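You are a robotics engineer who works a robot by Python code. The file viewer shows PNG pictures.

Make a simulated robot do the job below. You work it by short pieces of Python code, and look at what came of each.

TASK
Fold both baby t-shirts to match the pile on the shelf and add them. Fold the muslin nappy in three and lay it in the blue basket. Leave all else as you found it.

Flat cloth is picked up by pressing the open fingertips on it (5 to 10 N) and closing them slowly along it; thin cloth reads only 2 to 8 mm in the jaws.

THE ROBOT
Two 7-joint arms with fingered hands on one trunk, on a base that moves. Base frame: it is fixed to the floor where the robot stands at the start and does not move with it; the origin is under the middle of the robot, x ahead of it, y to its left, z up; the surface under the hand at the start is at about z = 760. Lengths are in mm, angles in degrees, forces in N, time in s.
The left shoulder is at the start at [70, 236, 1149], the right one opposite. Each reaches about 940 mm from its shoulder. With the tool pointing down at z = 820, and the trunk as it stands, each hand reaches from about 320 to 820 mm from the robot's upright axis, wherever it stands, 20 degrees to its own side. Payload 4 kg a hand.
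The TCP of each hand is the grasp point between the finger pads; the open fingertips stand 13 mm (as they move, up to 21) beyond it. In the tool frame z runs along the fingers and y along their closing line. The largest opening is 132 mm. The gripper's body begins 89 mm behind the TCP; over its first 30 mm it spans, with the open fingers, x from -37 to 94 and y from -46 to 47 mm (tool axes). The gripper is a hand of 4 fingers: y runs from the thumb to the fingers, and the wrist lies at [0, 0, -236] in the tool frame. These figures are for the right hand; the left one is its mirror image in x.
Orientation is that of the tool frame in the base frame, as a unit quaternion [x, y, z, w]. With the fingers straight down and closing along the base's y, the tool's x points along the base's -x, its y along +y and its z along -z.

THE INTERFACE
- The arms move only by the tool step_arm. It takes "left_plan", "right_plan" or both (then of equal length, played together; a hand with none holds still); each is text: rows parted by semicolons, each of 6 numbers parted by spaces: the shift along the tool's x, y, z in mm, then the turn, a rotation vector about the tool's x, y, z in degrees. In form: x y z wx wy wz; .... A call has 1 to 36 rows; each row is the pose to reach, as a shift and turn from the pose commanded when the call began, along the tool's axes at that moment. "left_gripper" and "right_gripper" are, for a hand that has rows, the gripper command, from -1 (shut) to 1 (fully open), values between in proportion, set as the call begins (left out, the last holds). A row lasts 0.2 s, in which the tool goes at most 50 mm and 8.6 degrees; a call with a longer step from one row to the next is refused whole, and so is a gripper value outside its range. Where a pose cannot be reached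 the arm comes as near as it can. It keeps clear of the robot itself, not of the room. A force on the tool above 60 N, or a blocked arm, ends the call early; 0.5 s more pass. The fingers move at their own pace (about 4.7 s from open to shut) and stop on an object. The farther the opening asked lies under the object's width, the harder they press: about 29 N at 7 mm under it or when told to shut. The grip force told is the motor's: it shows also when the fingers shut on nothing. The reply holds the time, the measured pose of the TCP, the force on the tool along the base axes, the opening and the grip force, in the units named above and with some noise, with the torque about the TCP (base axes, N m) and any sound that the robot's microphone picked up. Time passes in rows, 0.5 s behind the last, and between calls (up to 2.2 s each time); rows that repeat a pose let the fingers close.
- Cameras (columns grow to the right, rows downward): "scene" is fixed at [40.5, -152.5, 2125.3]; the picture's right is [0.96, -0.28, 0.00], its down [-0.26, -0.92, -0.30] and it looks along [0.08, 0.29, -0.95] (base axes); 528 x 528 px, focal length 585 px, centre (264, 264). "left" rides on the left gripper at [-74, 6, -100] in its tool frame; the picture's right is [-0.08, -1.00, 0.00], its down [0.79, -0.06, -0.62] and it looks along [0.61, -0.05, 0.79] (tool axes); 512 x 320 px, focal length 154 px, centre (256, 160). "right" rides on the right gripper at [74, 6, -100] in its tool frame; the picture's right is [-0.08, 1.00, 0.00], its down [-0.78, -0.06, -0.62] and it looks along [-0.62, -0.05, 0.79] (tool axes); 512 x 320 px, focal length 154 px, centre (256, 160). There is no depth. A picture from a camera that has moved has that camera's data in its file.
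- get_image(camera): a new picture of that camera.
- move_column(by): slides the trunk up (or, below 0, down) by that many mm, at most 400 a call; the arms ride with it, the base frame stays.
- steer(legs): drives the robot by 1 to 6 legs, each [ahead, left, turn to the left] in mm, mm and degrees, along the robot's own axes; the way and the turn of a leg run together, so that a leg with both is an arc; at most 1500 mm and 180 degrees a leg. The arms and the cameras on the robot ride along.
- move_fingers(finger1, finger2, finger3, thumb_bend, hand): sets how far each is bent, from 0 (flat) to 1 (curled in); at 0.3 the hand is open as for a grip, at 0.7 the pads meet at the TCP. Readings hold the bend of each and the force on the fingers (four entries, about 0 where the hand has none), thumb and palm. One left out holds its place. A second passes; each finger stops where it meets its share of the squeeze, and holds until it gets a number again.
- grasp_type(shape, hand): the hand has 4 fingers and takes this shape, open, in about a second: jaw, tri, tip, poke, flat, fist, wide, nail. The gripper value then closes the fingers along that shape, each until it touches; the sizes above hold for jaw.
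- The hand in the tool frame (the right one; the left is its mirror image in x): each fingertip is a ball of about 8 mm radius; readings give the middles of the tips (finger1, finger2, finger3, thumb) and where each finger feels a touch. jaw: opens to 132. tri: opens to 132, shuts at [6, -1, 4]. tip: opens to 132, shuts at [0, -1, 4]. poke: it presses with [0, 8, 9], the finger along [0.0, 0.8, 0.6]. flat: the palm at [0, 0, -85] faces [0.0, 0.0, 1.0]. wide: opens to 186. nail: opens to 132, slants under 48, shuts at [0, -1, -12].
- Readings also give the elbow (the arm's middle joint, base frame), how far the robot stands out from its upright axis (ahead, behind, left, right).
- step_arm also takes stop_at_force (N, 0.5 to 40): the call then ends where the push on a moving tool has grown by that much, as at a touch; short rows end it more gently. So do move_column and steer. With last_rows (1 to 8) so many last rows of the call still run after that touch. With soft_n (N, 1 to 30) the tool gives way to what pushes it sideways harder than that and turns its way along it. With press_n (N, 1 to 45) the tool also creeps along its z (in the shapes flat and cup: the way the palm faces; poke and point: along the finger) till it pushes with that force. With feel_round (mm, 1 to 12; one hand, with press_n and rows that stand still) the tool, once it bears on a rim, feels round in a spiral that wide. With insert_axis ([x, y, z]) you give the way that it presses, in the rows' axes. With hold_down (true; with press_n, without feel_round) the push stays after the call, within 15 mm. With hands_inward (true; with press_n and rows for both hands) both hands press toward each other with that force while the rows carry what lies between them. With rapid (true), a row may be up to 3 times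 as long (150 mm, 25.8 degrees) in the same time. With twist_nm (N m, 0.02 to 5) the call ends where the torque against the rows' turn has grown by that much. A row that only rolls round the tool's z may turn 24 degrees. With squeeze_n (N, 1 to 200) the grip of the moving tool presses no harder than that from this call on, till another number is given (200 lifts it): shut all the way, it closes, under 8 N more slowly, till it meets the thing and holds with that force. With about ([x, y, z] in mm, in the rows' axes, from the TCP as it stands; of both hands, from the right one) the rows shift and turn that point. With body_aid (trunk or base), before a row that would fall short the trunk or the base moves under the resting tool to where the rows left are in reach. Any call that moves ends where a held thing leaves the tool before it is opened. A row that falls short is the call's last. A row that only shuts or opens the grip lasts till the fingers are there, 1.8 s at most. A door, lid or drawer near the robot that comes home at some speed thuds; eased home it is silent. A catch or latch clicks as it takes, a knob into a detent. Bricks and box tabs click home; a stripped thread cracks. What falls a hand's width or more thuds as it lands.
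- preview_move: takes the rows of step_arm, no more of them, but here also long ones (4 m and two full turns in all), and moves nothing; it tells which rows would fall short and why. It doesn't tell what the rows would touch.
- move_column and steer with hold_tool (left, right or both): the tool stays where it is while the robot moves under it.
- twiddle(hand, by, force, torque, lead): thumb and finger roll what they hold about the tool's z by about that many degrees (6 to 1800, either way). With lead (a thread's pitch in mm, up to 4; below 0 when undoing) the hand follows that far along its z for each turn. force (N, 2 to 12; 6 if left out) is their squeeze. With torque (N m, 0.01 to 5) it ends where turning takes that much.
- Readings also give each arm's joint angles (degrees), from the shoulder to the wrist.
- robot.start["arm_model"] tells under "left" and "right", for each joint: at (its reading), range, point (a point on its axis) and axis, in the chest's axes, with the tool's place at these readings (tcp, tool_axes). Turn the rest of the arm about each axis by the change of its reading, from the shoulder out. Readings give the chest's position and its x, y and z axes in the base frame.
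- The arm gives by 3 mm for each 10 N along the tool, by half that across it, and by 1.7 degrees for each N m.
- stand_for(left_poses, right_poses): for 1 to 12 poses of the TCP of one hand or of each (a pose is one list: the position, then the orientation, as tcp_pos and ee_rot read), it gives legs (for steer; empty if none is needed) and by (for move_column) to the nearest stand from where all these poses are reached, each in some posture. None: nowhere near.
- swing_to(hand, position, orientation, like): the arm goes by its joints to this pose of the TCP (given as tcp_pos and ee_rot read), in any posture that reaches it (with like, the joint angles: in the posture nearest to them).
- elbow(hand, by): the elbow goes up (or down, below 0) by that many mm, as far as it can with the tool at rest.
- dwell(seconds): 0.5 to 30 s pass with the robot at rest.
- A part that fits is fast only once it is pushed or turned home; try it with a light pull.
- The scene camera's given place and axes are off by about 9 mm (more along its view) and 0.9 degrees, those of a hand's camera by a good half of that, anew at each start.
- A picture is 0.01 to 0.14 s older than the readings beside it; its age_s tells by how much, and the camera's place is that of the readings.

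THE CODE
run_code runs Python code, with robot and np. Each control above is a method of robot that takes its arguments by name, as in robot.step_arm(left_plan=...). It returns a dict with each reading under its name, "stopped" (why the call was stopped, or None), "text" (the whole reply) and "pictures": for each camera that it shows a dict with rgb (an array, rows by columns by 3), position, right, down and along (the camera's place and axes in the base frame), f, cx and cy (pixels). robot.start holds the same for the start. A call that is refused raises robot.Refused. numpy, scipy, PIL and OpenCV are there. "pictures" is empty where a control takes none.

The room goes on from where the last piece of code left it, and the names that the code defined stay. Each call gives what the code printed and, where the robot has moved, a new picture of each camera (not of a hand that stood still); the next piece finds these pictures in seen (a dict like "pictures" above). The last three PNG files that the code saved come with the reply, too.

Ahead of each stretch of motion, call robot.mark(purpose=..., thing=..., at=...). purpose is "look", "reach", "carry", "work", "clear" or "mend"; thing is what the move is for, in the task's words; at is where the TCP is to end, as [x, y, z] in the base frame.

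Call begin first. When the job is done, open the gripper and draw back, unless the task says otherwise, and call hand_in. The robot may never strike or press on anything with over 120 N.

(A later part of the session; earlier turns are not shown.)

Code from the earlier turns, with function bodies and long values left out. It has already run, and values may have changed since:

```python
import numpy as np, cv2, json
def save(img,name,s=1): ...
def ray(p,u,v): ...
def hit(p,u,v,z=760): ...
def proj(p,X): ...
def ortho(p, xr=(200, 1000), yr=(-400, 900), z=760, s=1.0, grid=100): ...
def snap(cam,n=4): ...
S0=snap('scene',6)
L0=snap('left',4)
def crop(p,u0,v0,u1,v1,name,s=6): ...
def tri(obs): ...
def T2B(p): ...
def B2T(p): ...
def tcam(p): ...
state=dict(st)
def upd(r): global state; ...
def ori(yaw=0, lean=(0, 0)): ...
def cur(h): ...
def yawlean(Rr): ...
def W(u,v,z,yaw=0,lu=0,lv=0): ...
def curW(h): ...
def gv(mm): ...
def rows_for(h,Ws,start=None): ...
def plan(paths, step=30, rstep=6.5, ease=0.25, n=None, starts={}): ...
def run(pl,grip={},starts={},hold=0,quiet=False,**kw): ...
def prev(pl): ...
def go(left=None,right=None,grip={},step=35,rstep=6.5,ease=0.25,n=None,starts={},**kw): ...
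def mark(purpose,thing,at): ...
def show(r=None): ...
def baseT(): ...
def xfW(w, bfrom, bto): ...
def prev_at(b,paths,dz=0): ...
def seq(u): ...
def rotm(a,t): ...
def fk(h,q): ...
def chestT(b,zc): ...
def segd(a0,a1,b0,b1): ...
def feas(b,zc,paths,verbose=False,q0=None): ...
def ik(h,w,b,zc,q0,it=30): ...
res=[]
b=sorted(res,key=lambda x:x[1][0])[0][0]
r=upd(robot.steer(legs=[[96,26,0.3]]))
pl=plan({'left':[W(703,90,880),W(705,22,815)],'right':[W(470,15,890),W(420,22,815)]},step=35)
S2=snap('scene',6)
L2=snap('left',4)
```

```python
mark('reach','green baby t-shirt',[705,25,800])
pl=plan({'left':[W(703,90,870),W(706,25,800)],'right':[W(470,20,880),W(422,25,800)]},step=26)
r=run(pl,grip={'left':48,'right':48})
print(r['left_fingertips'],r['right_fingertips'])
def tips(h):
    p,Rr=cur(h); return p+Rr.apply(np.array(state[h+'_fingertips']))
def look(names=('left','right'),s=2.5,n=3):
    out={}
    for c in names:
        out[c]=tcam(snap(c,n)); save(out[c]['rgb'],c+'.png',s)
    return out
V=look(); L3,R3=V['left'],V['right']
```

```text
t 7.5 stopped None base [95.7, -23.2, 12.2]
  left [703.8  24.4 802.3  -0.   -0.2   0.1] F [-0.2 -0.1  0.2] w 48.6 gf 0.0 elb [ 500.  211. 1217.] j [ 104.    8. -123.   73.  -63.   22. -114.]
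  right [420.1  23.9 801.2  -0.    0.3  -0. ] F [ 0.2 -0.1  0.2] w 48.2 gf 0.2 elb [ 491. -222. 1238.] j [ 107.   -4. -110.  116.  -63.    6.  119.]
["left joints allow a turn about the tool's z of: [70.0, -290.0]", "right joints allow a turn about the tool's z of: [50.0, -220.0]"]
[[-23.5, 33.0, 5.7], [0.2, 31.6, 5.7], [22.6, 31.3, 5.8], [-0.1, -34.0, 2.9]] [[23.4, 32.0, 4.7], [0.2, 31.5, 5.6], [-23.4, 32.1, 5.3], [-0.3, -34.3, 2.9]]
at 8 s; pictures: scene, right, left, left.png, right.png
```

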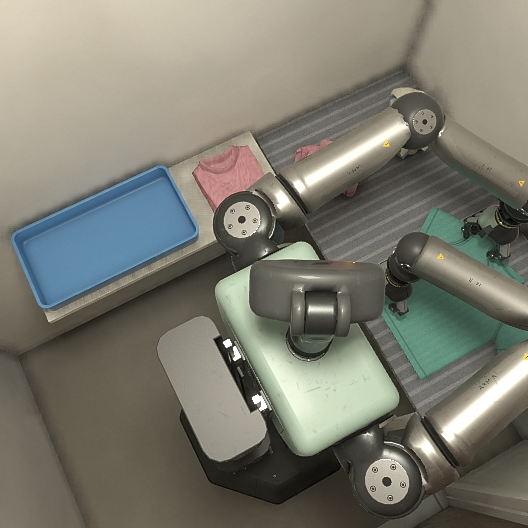

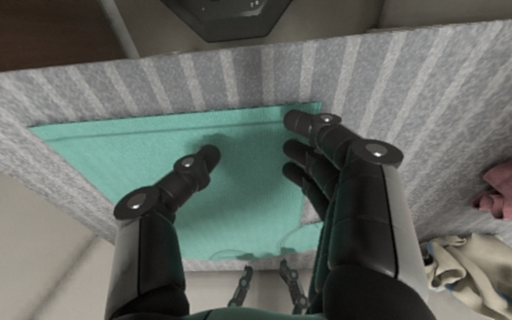

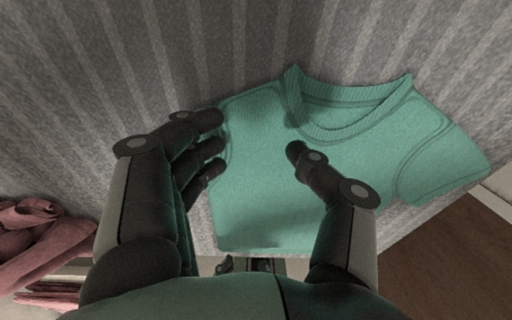

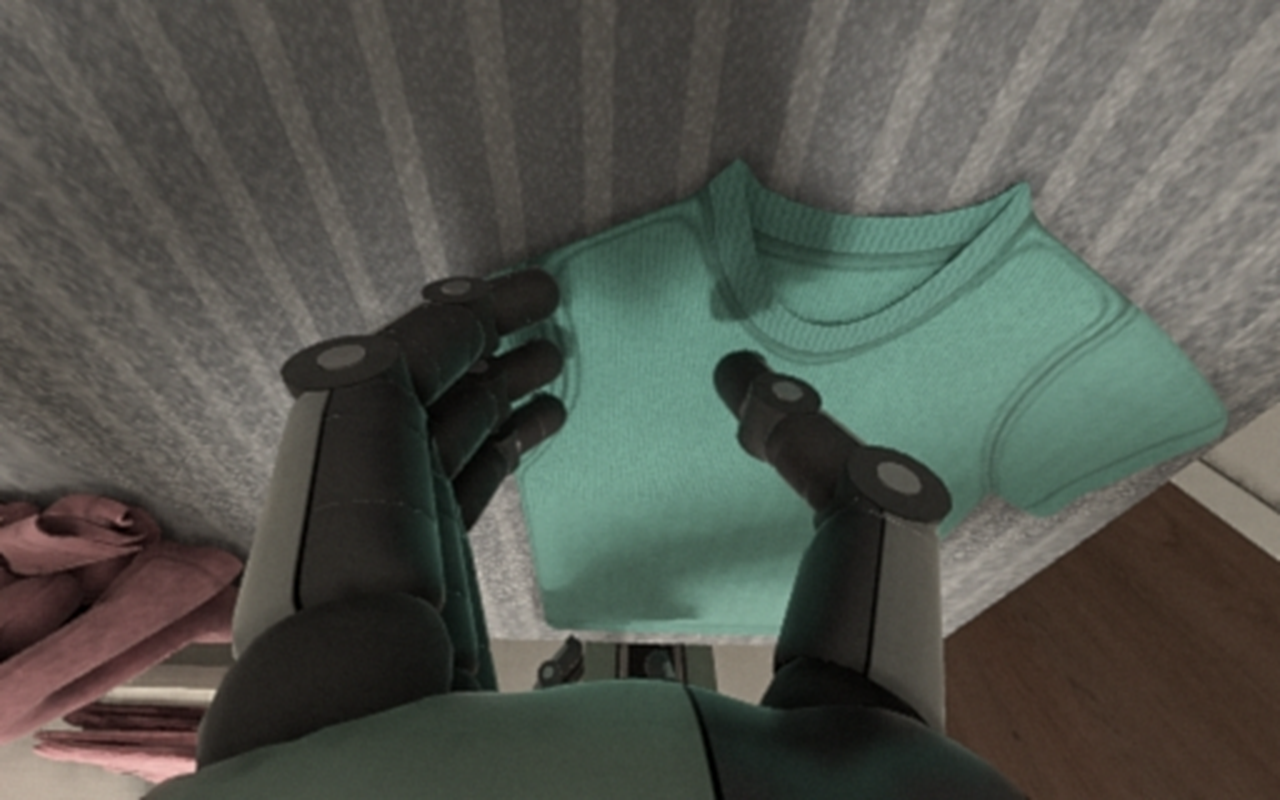

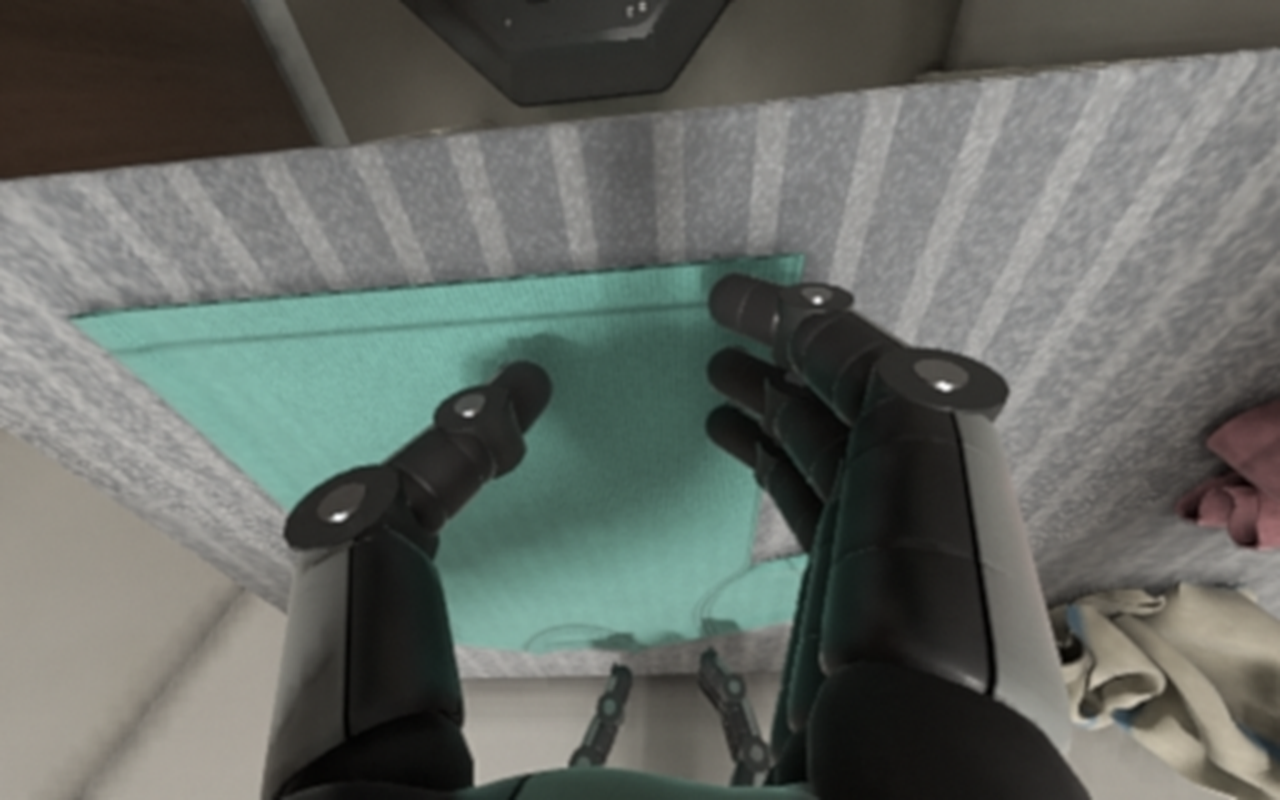

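```python
for z in (752,758,764):
    print(z,'hem L',hit(R3,804/2.5,254/2.5,z),'hem R',hit(R3,70/2.5,318/2.5,z),'collar',hit(L3,740/2.5,158/2.5,z),hit(L3,1025/2.5,183/2.5,z))
print(tri([(R3,804/2.5,254/2.5),(tcam(L0),695/2.5,442/2.5),(tcam(S0),903/2.5,705/2.5)]))
print(tri([(L3,740/2.5,158/2.5),(tcam(L2),391.5,39)]))
# check the camera mounts against the fingertips
for h,p in (('left',L3),('right',R3)):
    print(h,proj(p,tips(h))[0]*2.5)
S3=tcam(snap('scene',6)); save(ortho(S3,(100,380),(300,580),z=810,s=4,grid=50),'o_s.png')
crop(L3,0,260,110,320,'c1.png',10)
crop(L3,260,50,440,170,'c2.png',7)
```

```text
752 hem L [398.3  88.1 752. ] hem R [ 400.5 -216.   752. ] collar [763.6  -4.4 752. ] [ 763.9 -103.8  752. ]
758 hem L [396.2  85.8 758. ] hem R [ 398.4 -206.2  758. ] collar [764.1  -3.  758. ] [764.4 -98.5 758. ]
764 hem L [394.2  83.4 764. ] hem R [ 396.2 -196.4  764. ] collar [764.6  -1.6 764. ] [764.9 -93.1 764. ]
(array([399.4,  79.9, 754.6]), [7.2, 2.5, 5.0])
(array([764.8,  -3.5, 754.1]), [1.1, 1.1])
left [[532.6 303.5]
 [543.7 371.6]
 [549.2 422.5]
 [742.4 388.5]]
right [[743.5 305.9]
 [735.4 370.6]
 [732.5 424.5]
 [537.4 389.4]]
at 8 s; pictures: o_s.png, c1.png, c2.png
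```

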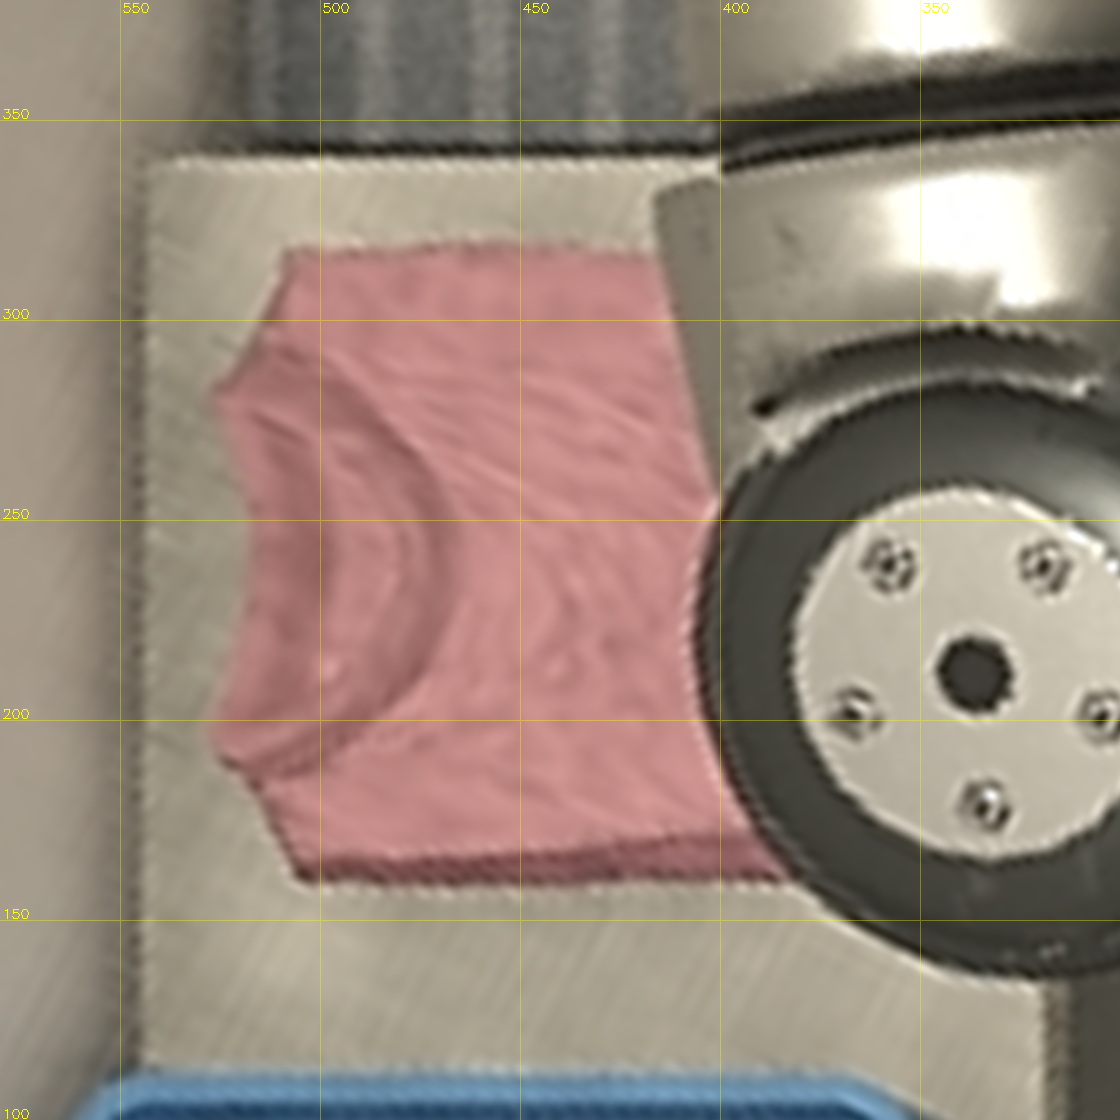

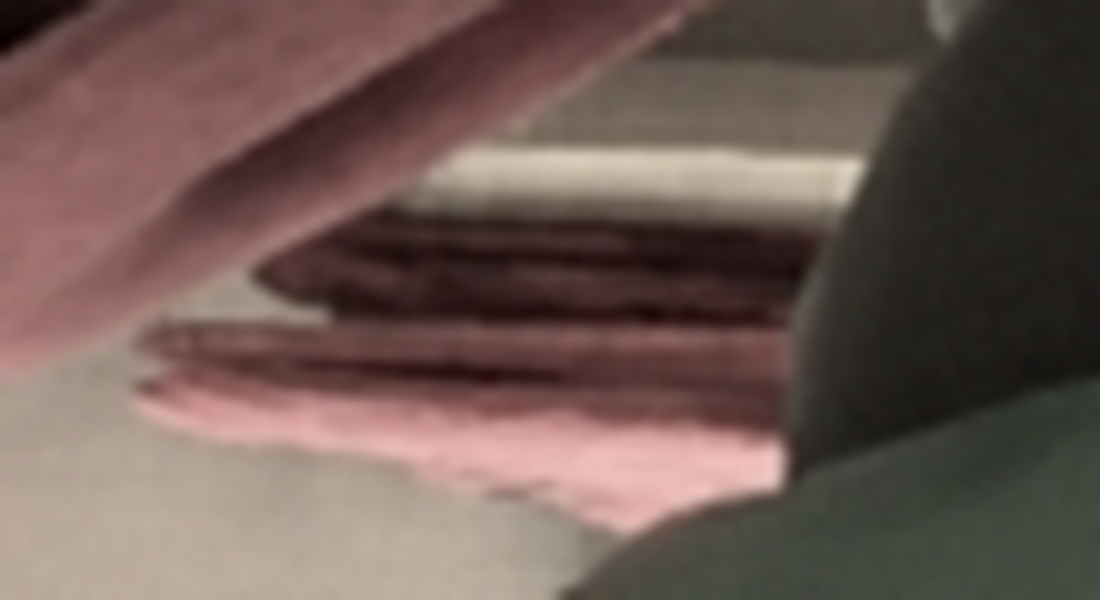

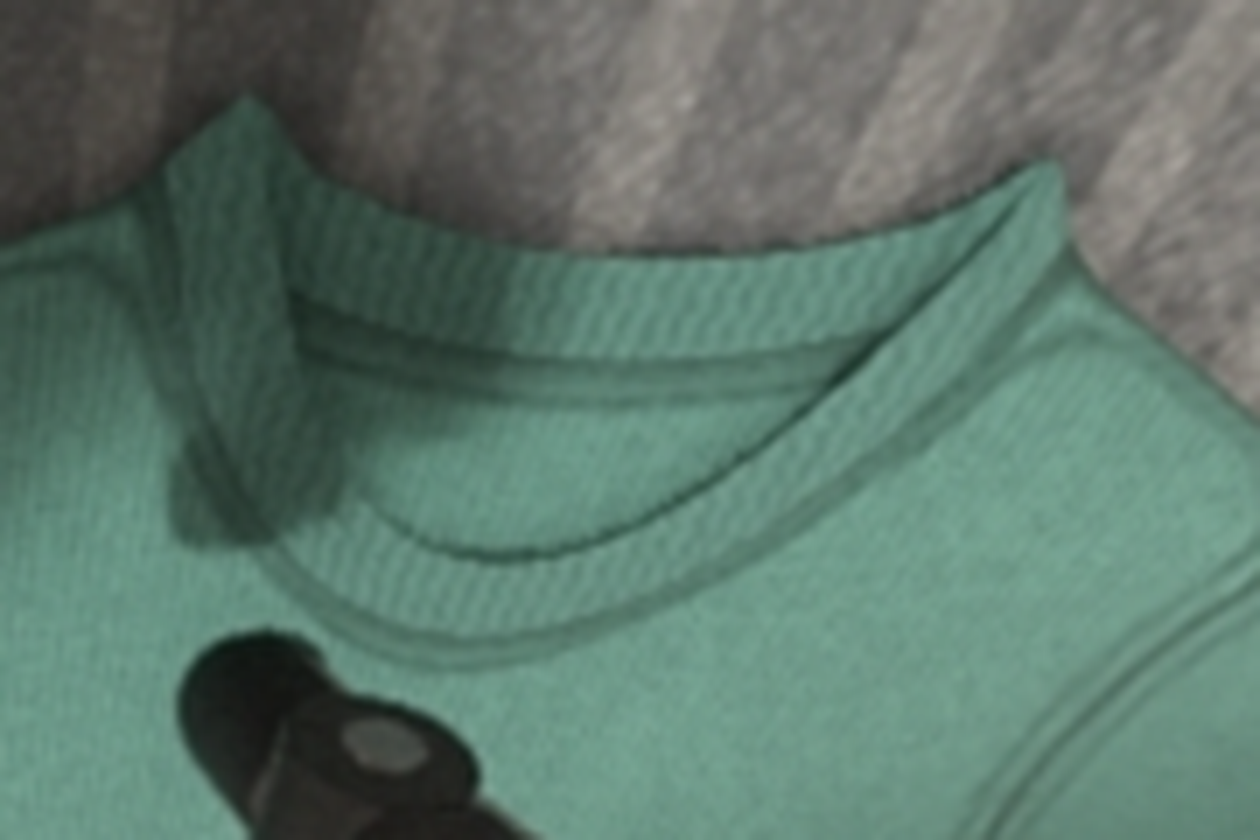

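```python
mark('reach','green baby t-shirt',[706,25,770])
r=go([W(708,25,777,0,0,-2)],[W(424,25,777,0,0,-2)],step=12,quiet=True)
def still(hands,n): return {h+'_plan':'; '.join(['0 0 0 0 0 0']*n) for h in hands}
r=upd(robot.step_arm(**still(['left','right'],6),press_n=7)); show(r)
for h in ('left','right'): print(h,r[h+'_finger forces'],tips(h))
```

```text
t 10.2 stopped None base [95.7, -23.2, 12.2]
  left [708.   24.  776.6  -0.    0.2  -1.7] F [-1.7 -0.7  7.3] w 48.3 gf 0.0 elb [ 504.  193. 1199.] j [ 101.    4. -125.   68.  -63.   22. -115.]
  right [423.4  25.  776.4  -0.3  -0.2  -1.8] F [-0.1  0.3  7.8] w 47.7 gf 0.1 elb [ 495. -224. 1223.] j [ 105.   -4. -114.  115.  -60.    2.  117.]
["left joints allow a turn about the tool's z of: [70.0, -300.0]", "right joints allow a turn about the tool's z of: [60.0, -210.0]"]
left [0.0, 0.0, 0.0, 0.0, 0.1, 0.0] [[731.5  57.2 771.8]
 [707.8  55.8 771.9]
 [685.4  55.5 771.8]
 [708.   -9.9 772.7]]
right [0.1, 0.1, 0.0, 0.0, 0.0, 0.1] [[400.2  57.2 772.6]
 [423.4  56.6 771.8]
 [447.   57.1 772.2]
 [423.6  -7.9 772.2]]
at 10 s; pictures: scene, right, left
```

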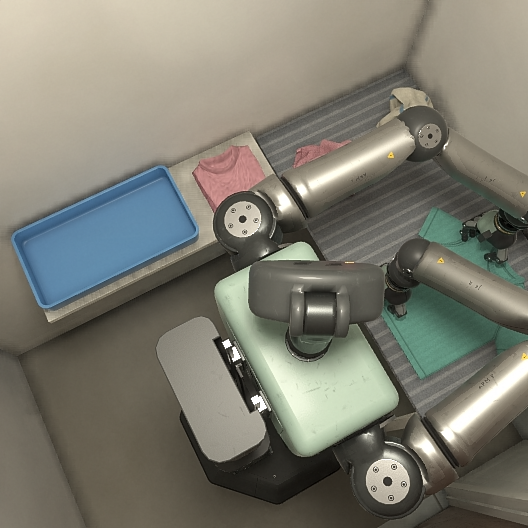

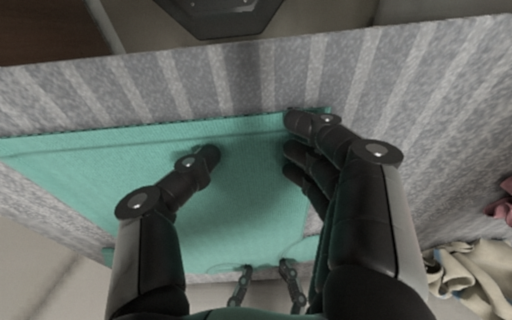

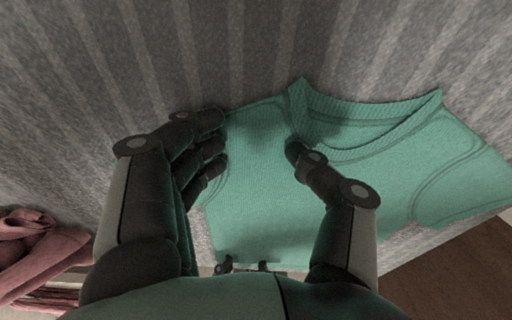

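```python
mark('work','green baby t-shirt',[708,25,776])
r=upd(robot.step_arm(**still(['left','right'],11),press_n=7,left_gripper=-1,right_gripper=-1)); show(r)
for h in ('left','right'): print(h,r[h+'_finger forces'],r[h+'_fingertips'])
V=look()
```

```text
t 15.4 stopped None base [95.8, -23.2, 12.2]
  left [707.9  23.  775.2  -0.1   0.1  -2. ] F [-1.1 -1.2  6.9] w 6.9 gf 28.9 elb [ 504.  191. 1198.] j [ 101.    4. -126.   68.  -63.   22. -115.]
  right [424.5  23.9 774.5  -0.   -0.3  -2. ] F [ 2.1 -2.7  7.1] w 5.9 gf 28.8 elb [ 496. -225. 1222.] j [ 104.   -4. -114.  115.  -60.    1.  117.]
["left joints allow a turn about the tool's z of: [70.0, -300.0]", "right joints allow a turn about the tool's z of: [60.0, -210.0]"]
left [0.0, 0.0, 0.0, 0.0, 0.0, 0.0] [[-22.4, -13.4, -2.4], [-0.1, 0.3, 3.9], [22.8, -10.9, -0.4], [0.3, -17.0, 0.9]]
right [0.0, 0.0, 0.0, 0.0, 0.0, 0.0] [[23.1, -14.3, -2.0], [-0.4, -0.4, 3.7], [-22.6, -10.0, 0.0], [-0.2, -16.1, 0.0]]
at 15 s; pictures: scene, right, left, left.png, right.png
```

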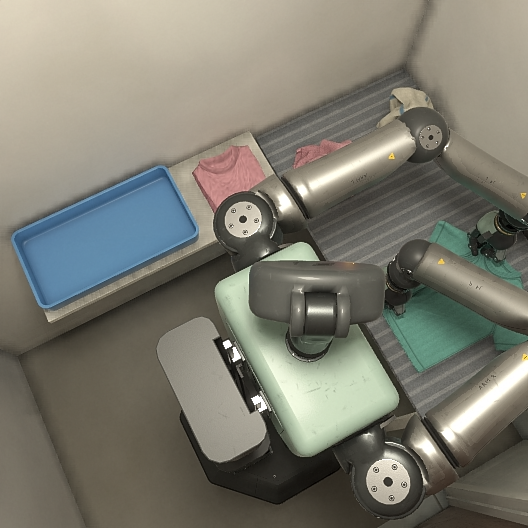

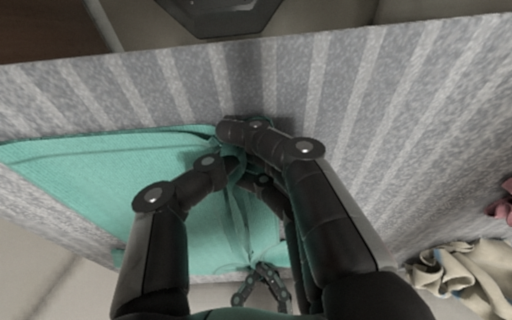

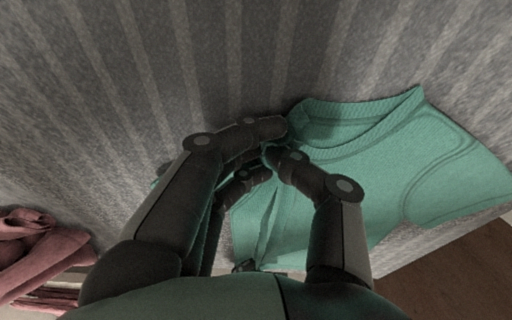

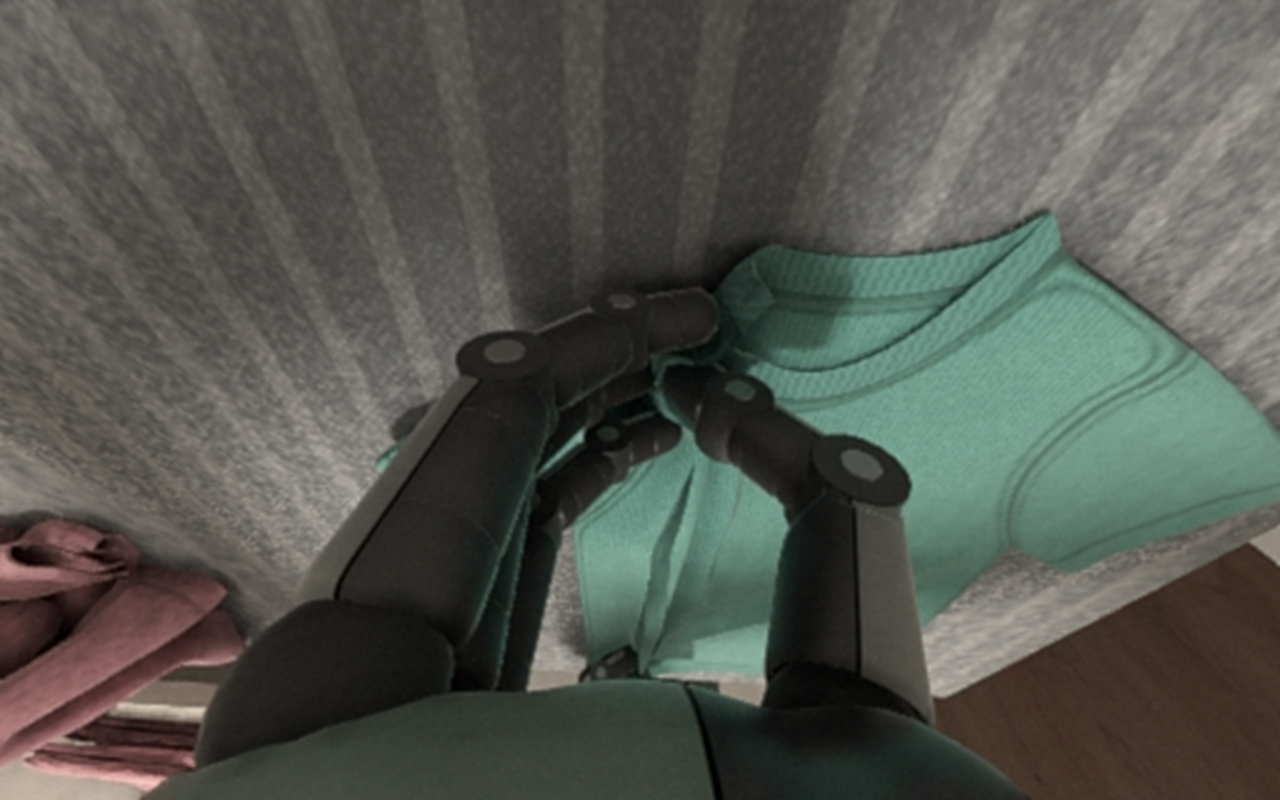

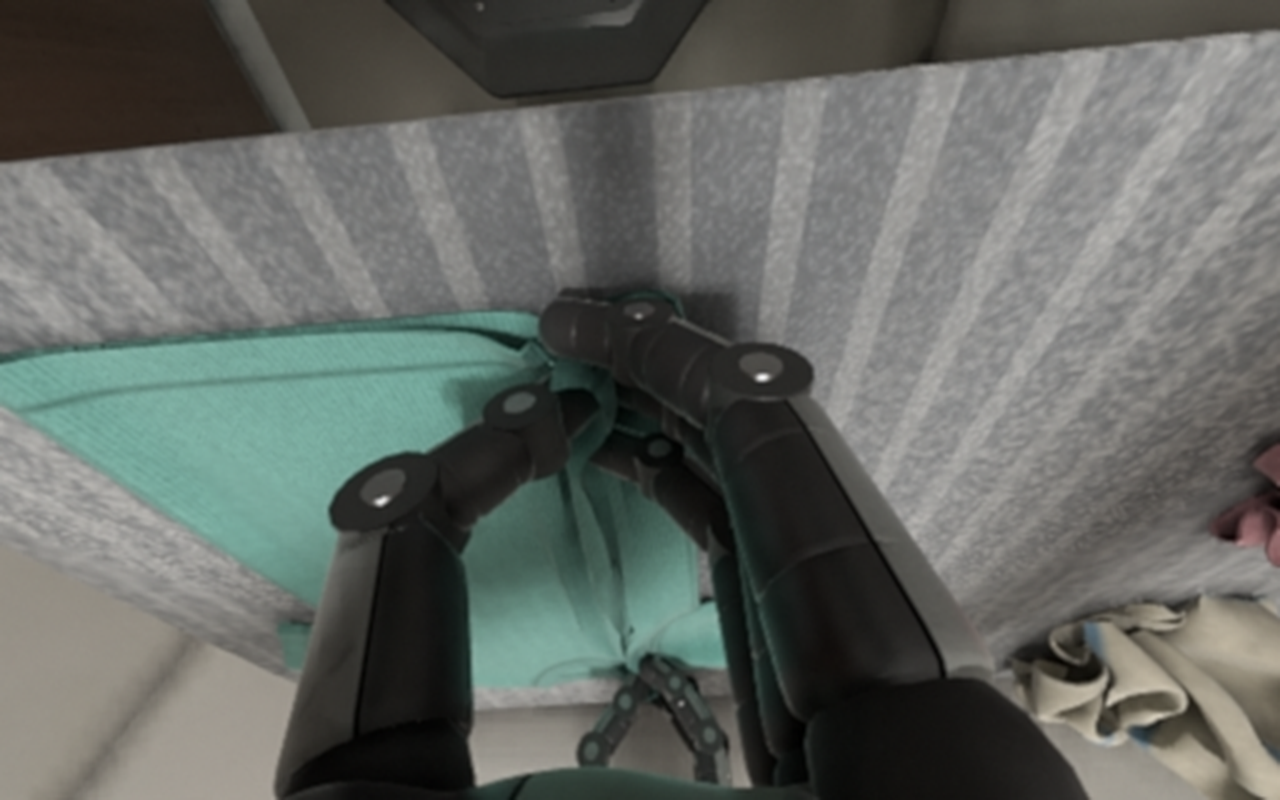

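```python
mark('work','green baby t-shirt',[708,-45,905])
r=go([W(708,12,830),W(708,-45,905)],[W(424,12,830),W(424,-45,905)],step=16)
V=look(('left','right','scene'),2.2)
```

```text
t 18.5 stopped None base [95.7, -23.1, 12.2]
  left [708.  -44.8 901.7  -0.    0.2  -0.3] F [-1.9  0.   0.1] w 2.7 gf 29.2 elb [ 485.  146. 1263.] j [ 112.   -3. -121.   62.  -72.   34. -115.]
  right [424.3 -44.6 902.7   0.3  -0.1   0. ] F [ 1.5 -0.  -0.2] w 3.4 gf 29.5 elb [ 467. -313. 1308.] j [ 118.   11. -102.  129.  -68.   18.  118.]
["left joints allow a turn about the tool's z of: [80.0, -290.0]", "right joints allow a turn about the tool's z of: [50.0, -290.0]"]
at 19 s; pictures: scene, right, left, left.png, right.png, scene.png
```

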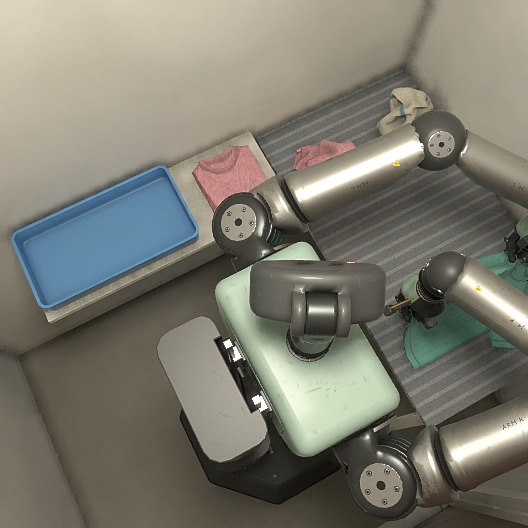

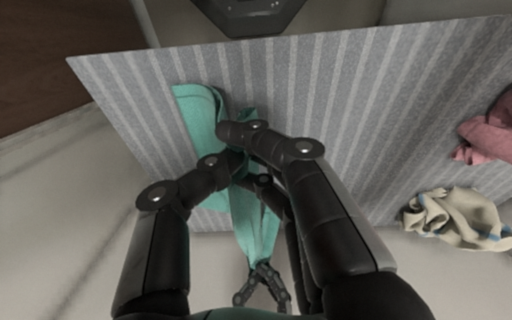

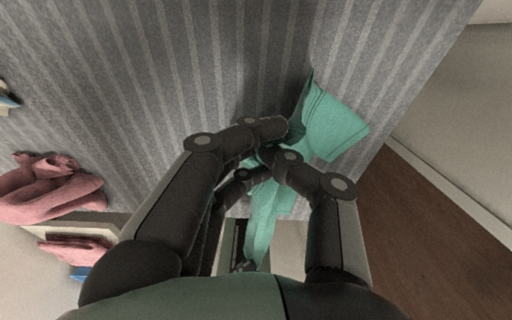

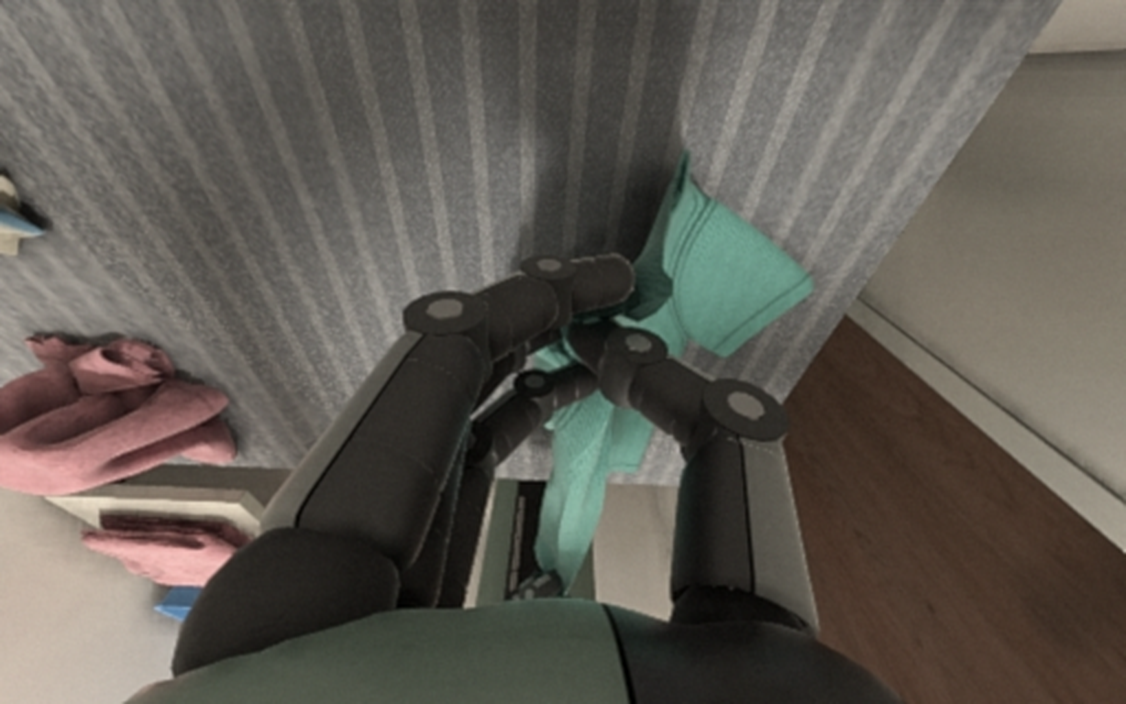

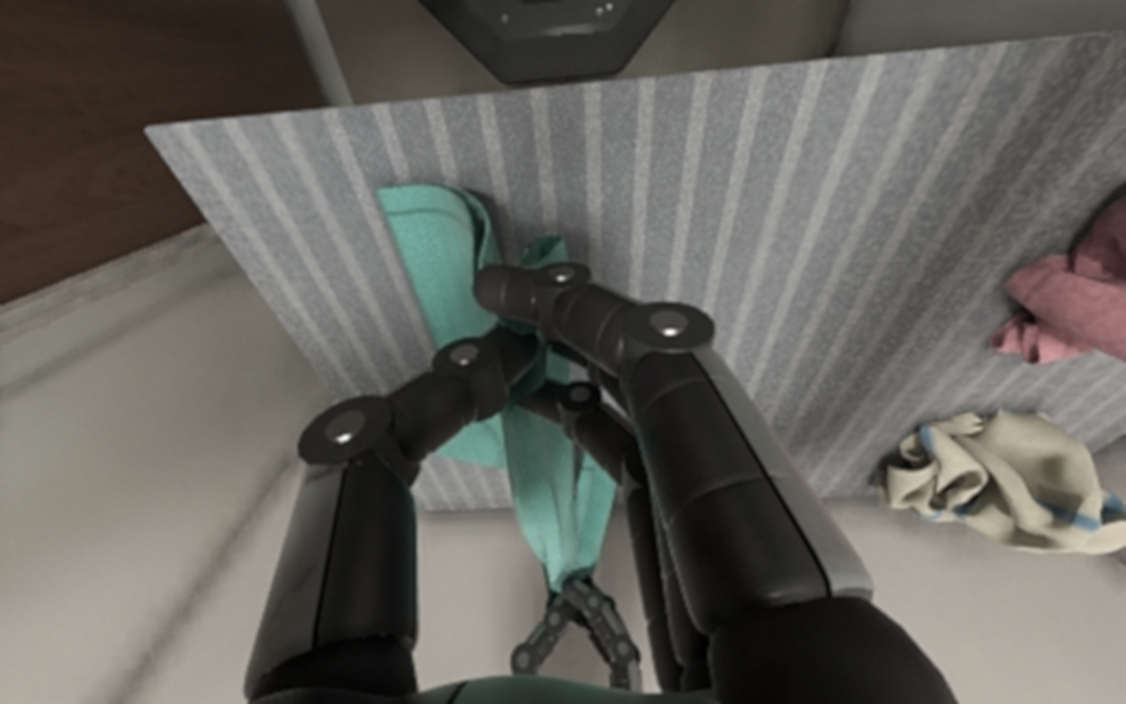

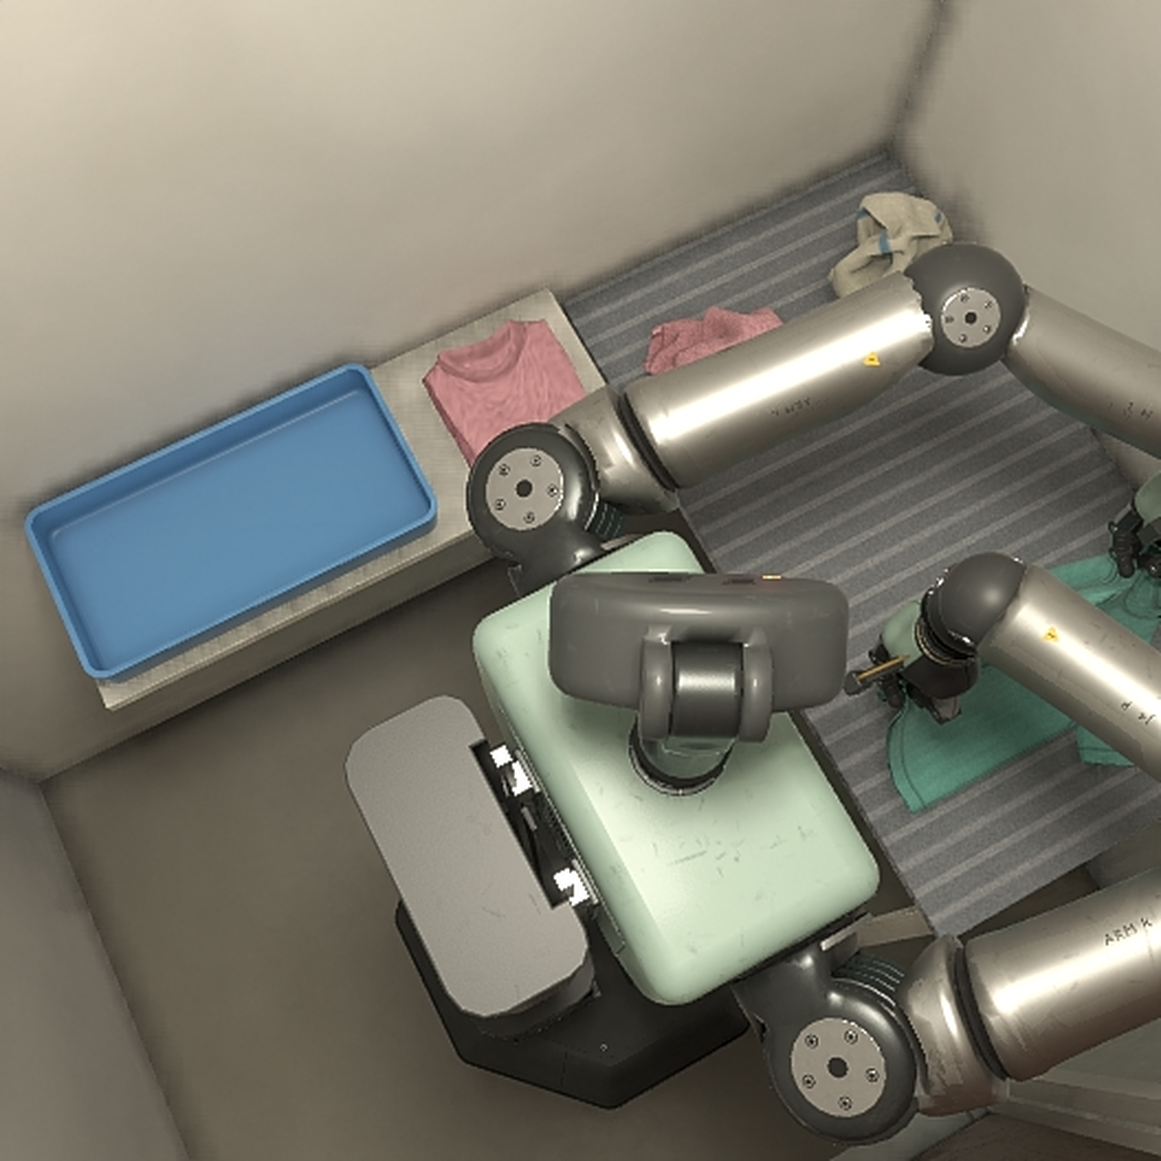

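```python
crop(V['right'],160,70,320,290,'c1.png',5.5)
crop(V['left'],220,60,380,290,'c2.png',5.5)
for h in ('left','right'):
    print(h,[ (z,(proj(V[h],np.array([[640,-50,z],[640,-30,z]]))[0]).round().tolist()) for z in (762,790,820,850)])
```

```text
left [(762, [[257.0, 139.0], [245.0, 138.0]]), (790, [[257.0, 148.0], [244.0, 147.0]]), (820, [[257.0, 159.0], [243.0, 158.0]]), (850, [[257.0, 173.0], [242.0, 172.0]])]
right [(762, [[260.0, 193.0], [269.0, 193.0]]), (790, [[260.0, 203.0], [269.0, 203.0]]), (820, [[261.0, 215.0], [270.0, 215.0]]), (850, [[261.0, 229.0], [271.0, 228.0]])]
at 19 s; pictures: c1.png, c2.png
```

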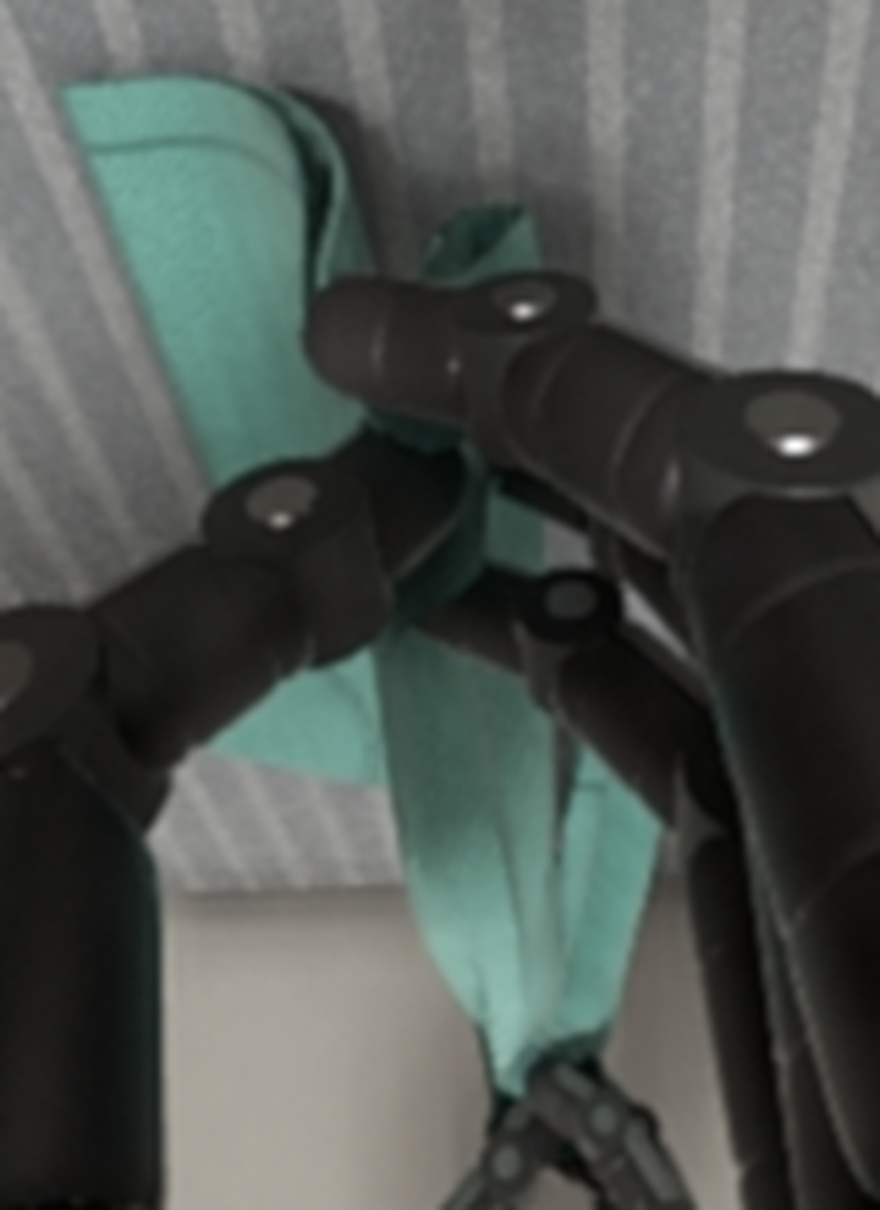

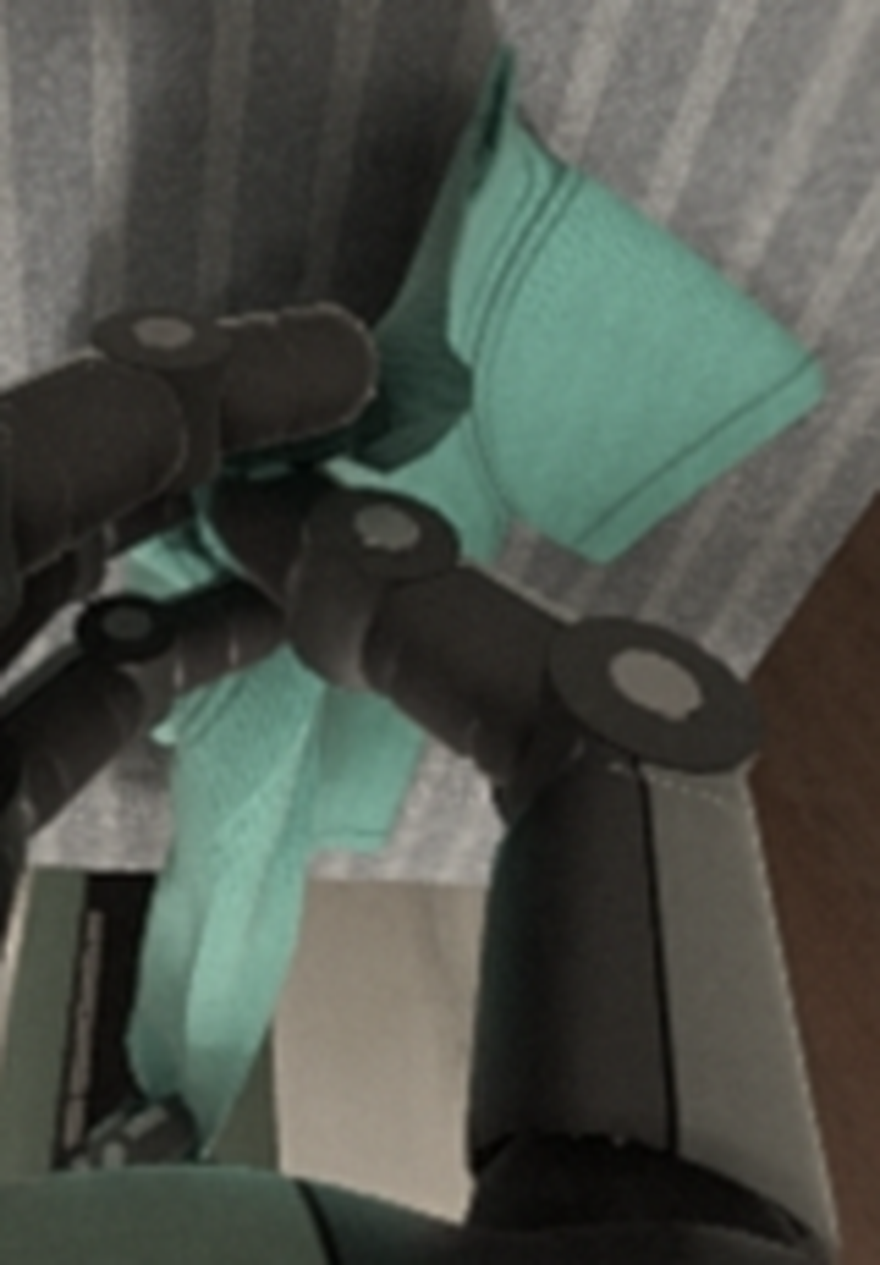

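```python
pts_=[(-36,877,0),(-2,860,0),(35,830,0),(62,803,1),(92,790,3),(116,780,4)]
pl=plan({'left':[W(708,v,z,0,0,l) for v,z,l in pts_],'right':[W(424,v,z,0,0,l) for v,z,l in pts_]},step=13,ease=0.15)
t=robot.preview_move(left_plan=rows_for('left',pl['left']),right_plan=rows_for('right',pl['right']))['text']; print(t)
if 'every row is in reach' in t:
    mark('work','green baby t-shirt',[708,116,780])
    r=run(pl); V=look(('left','right','scene'),2.2)
```

```text
every row is in reach
left fingertips at the last pose, as now bent (base frame): [[693.0, 255.0, 783.0], [667.0, 267.0, 772.0], [647.0, 249.0, 780.0], [670.0, 252.0, 782.0]]
right fingertips at the last pose, as now bent (base frame): [[370.0, 185.0, 784.0], [389.0, 205.0, 774.0], [414.0, 198.0, 781.0], [392.0, 190.0, 781.0]]
t 23.3 stopped None base [95.7, -23.2, 12.2]
  left [707.9 116.7 780.2  -0.1  -0.3   3.9] F [-2.1 -0.4  0.7] w 2.7 gf 29.1 elb [ 487.  294. 1207.] j [ 103.   21. -126.   78.  -58.   20. -122.]
  right [423.5 117.5 780.3  -0.1   0.3   3.9] F [ 1.8 -0.1  0.2] w 3.4 gf 29.1 elb [ 461. -119. 1216.] j [ 105.  -23. -112.   93.  -66.   14.  115.]
["left joints allow a turn about the tool's z of: [60.0, -300.0]", "right joints allow a turn about the tool's z of: [60.0, 0.0]"]
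at 23 s; pictures: scene, right, left, left.png, right.png, scene.png
```

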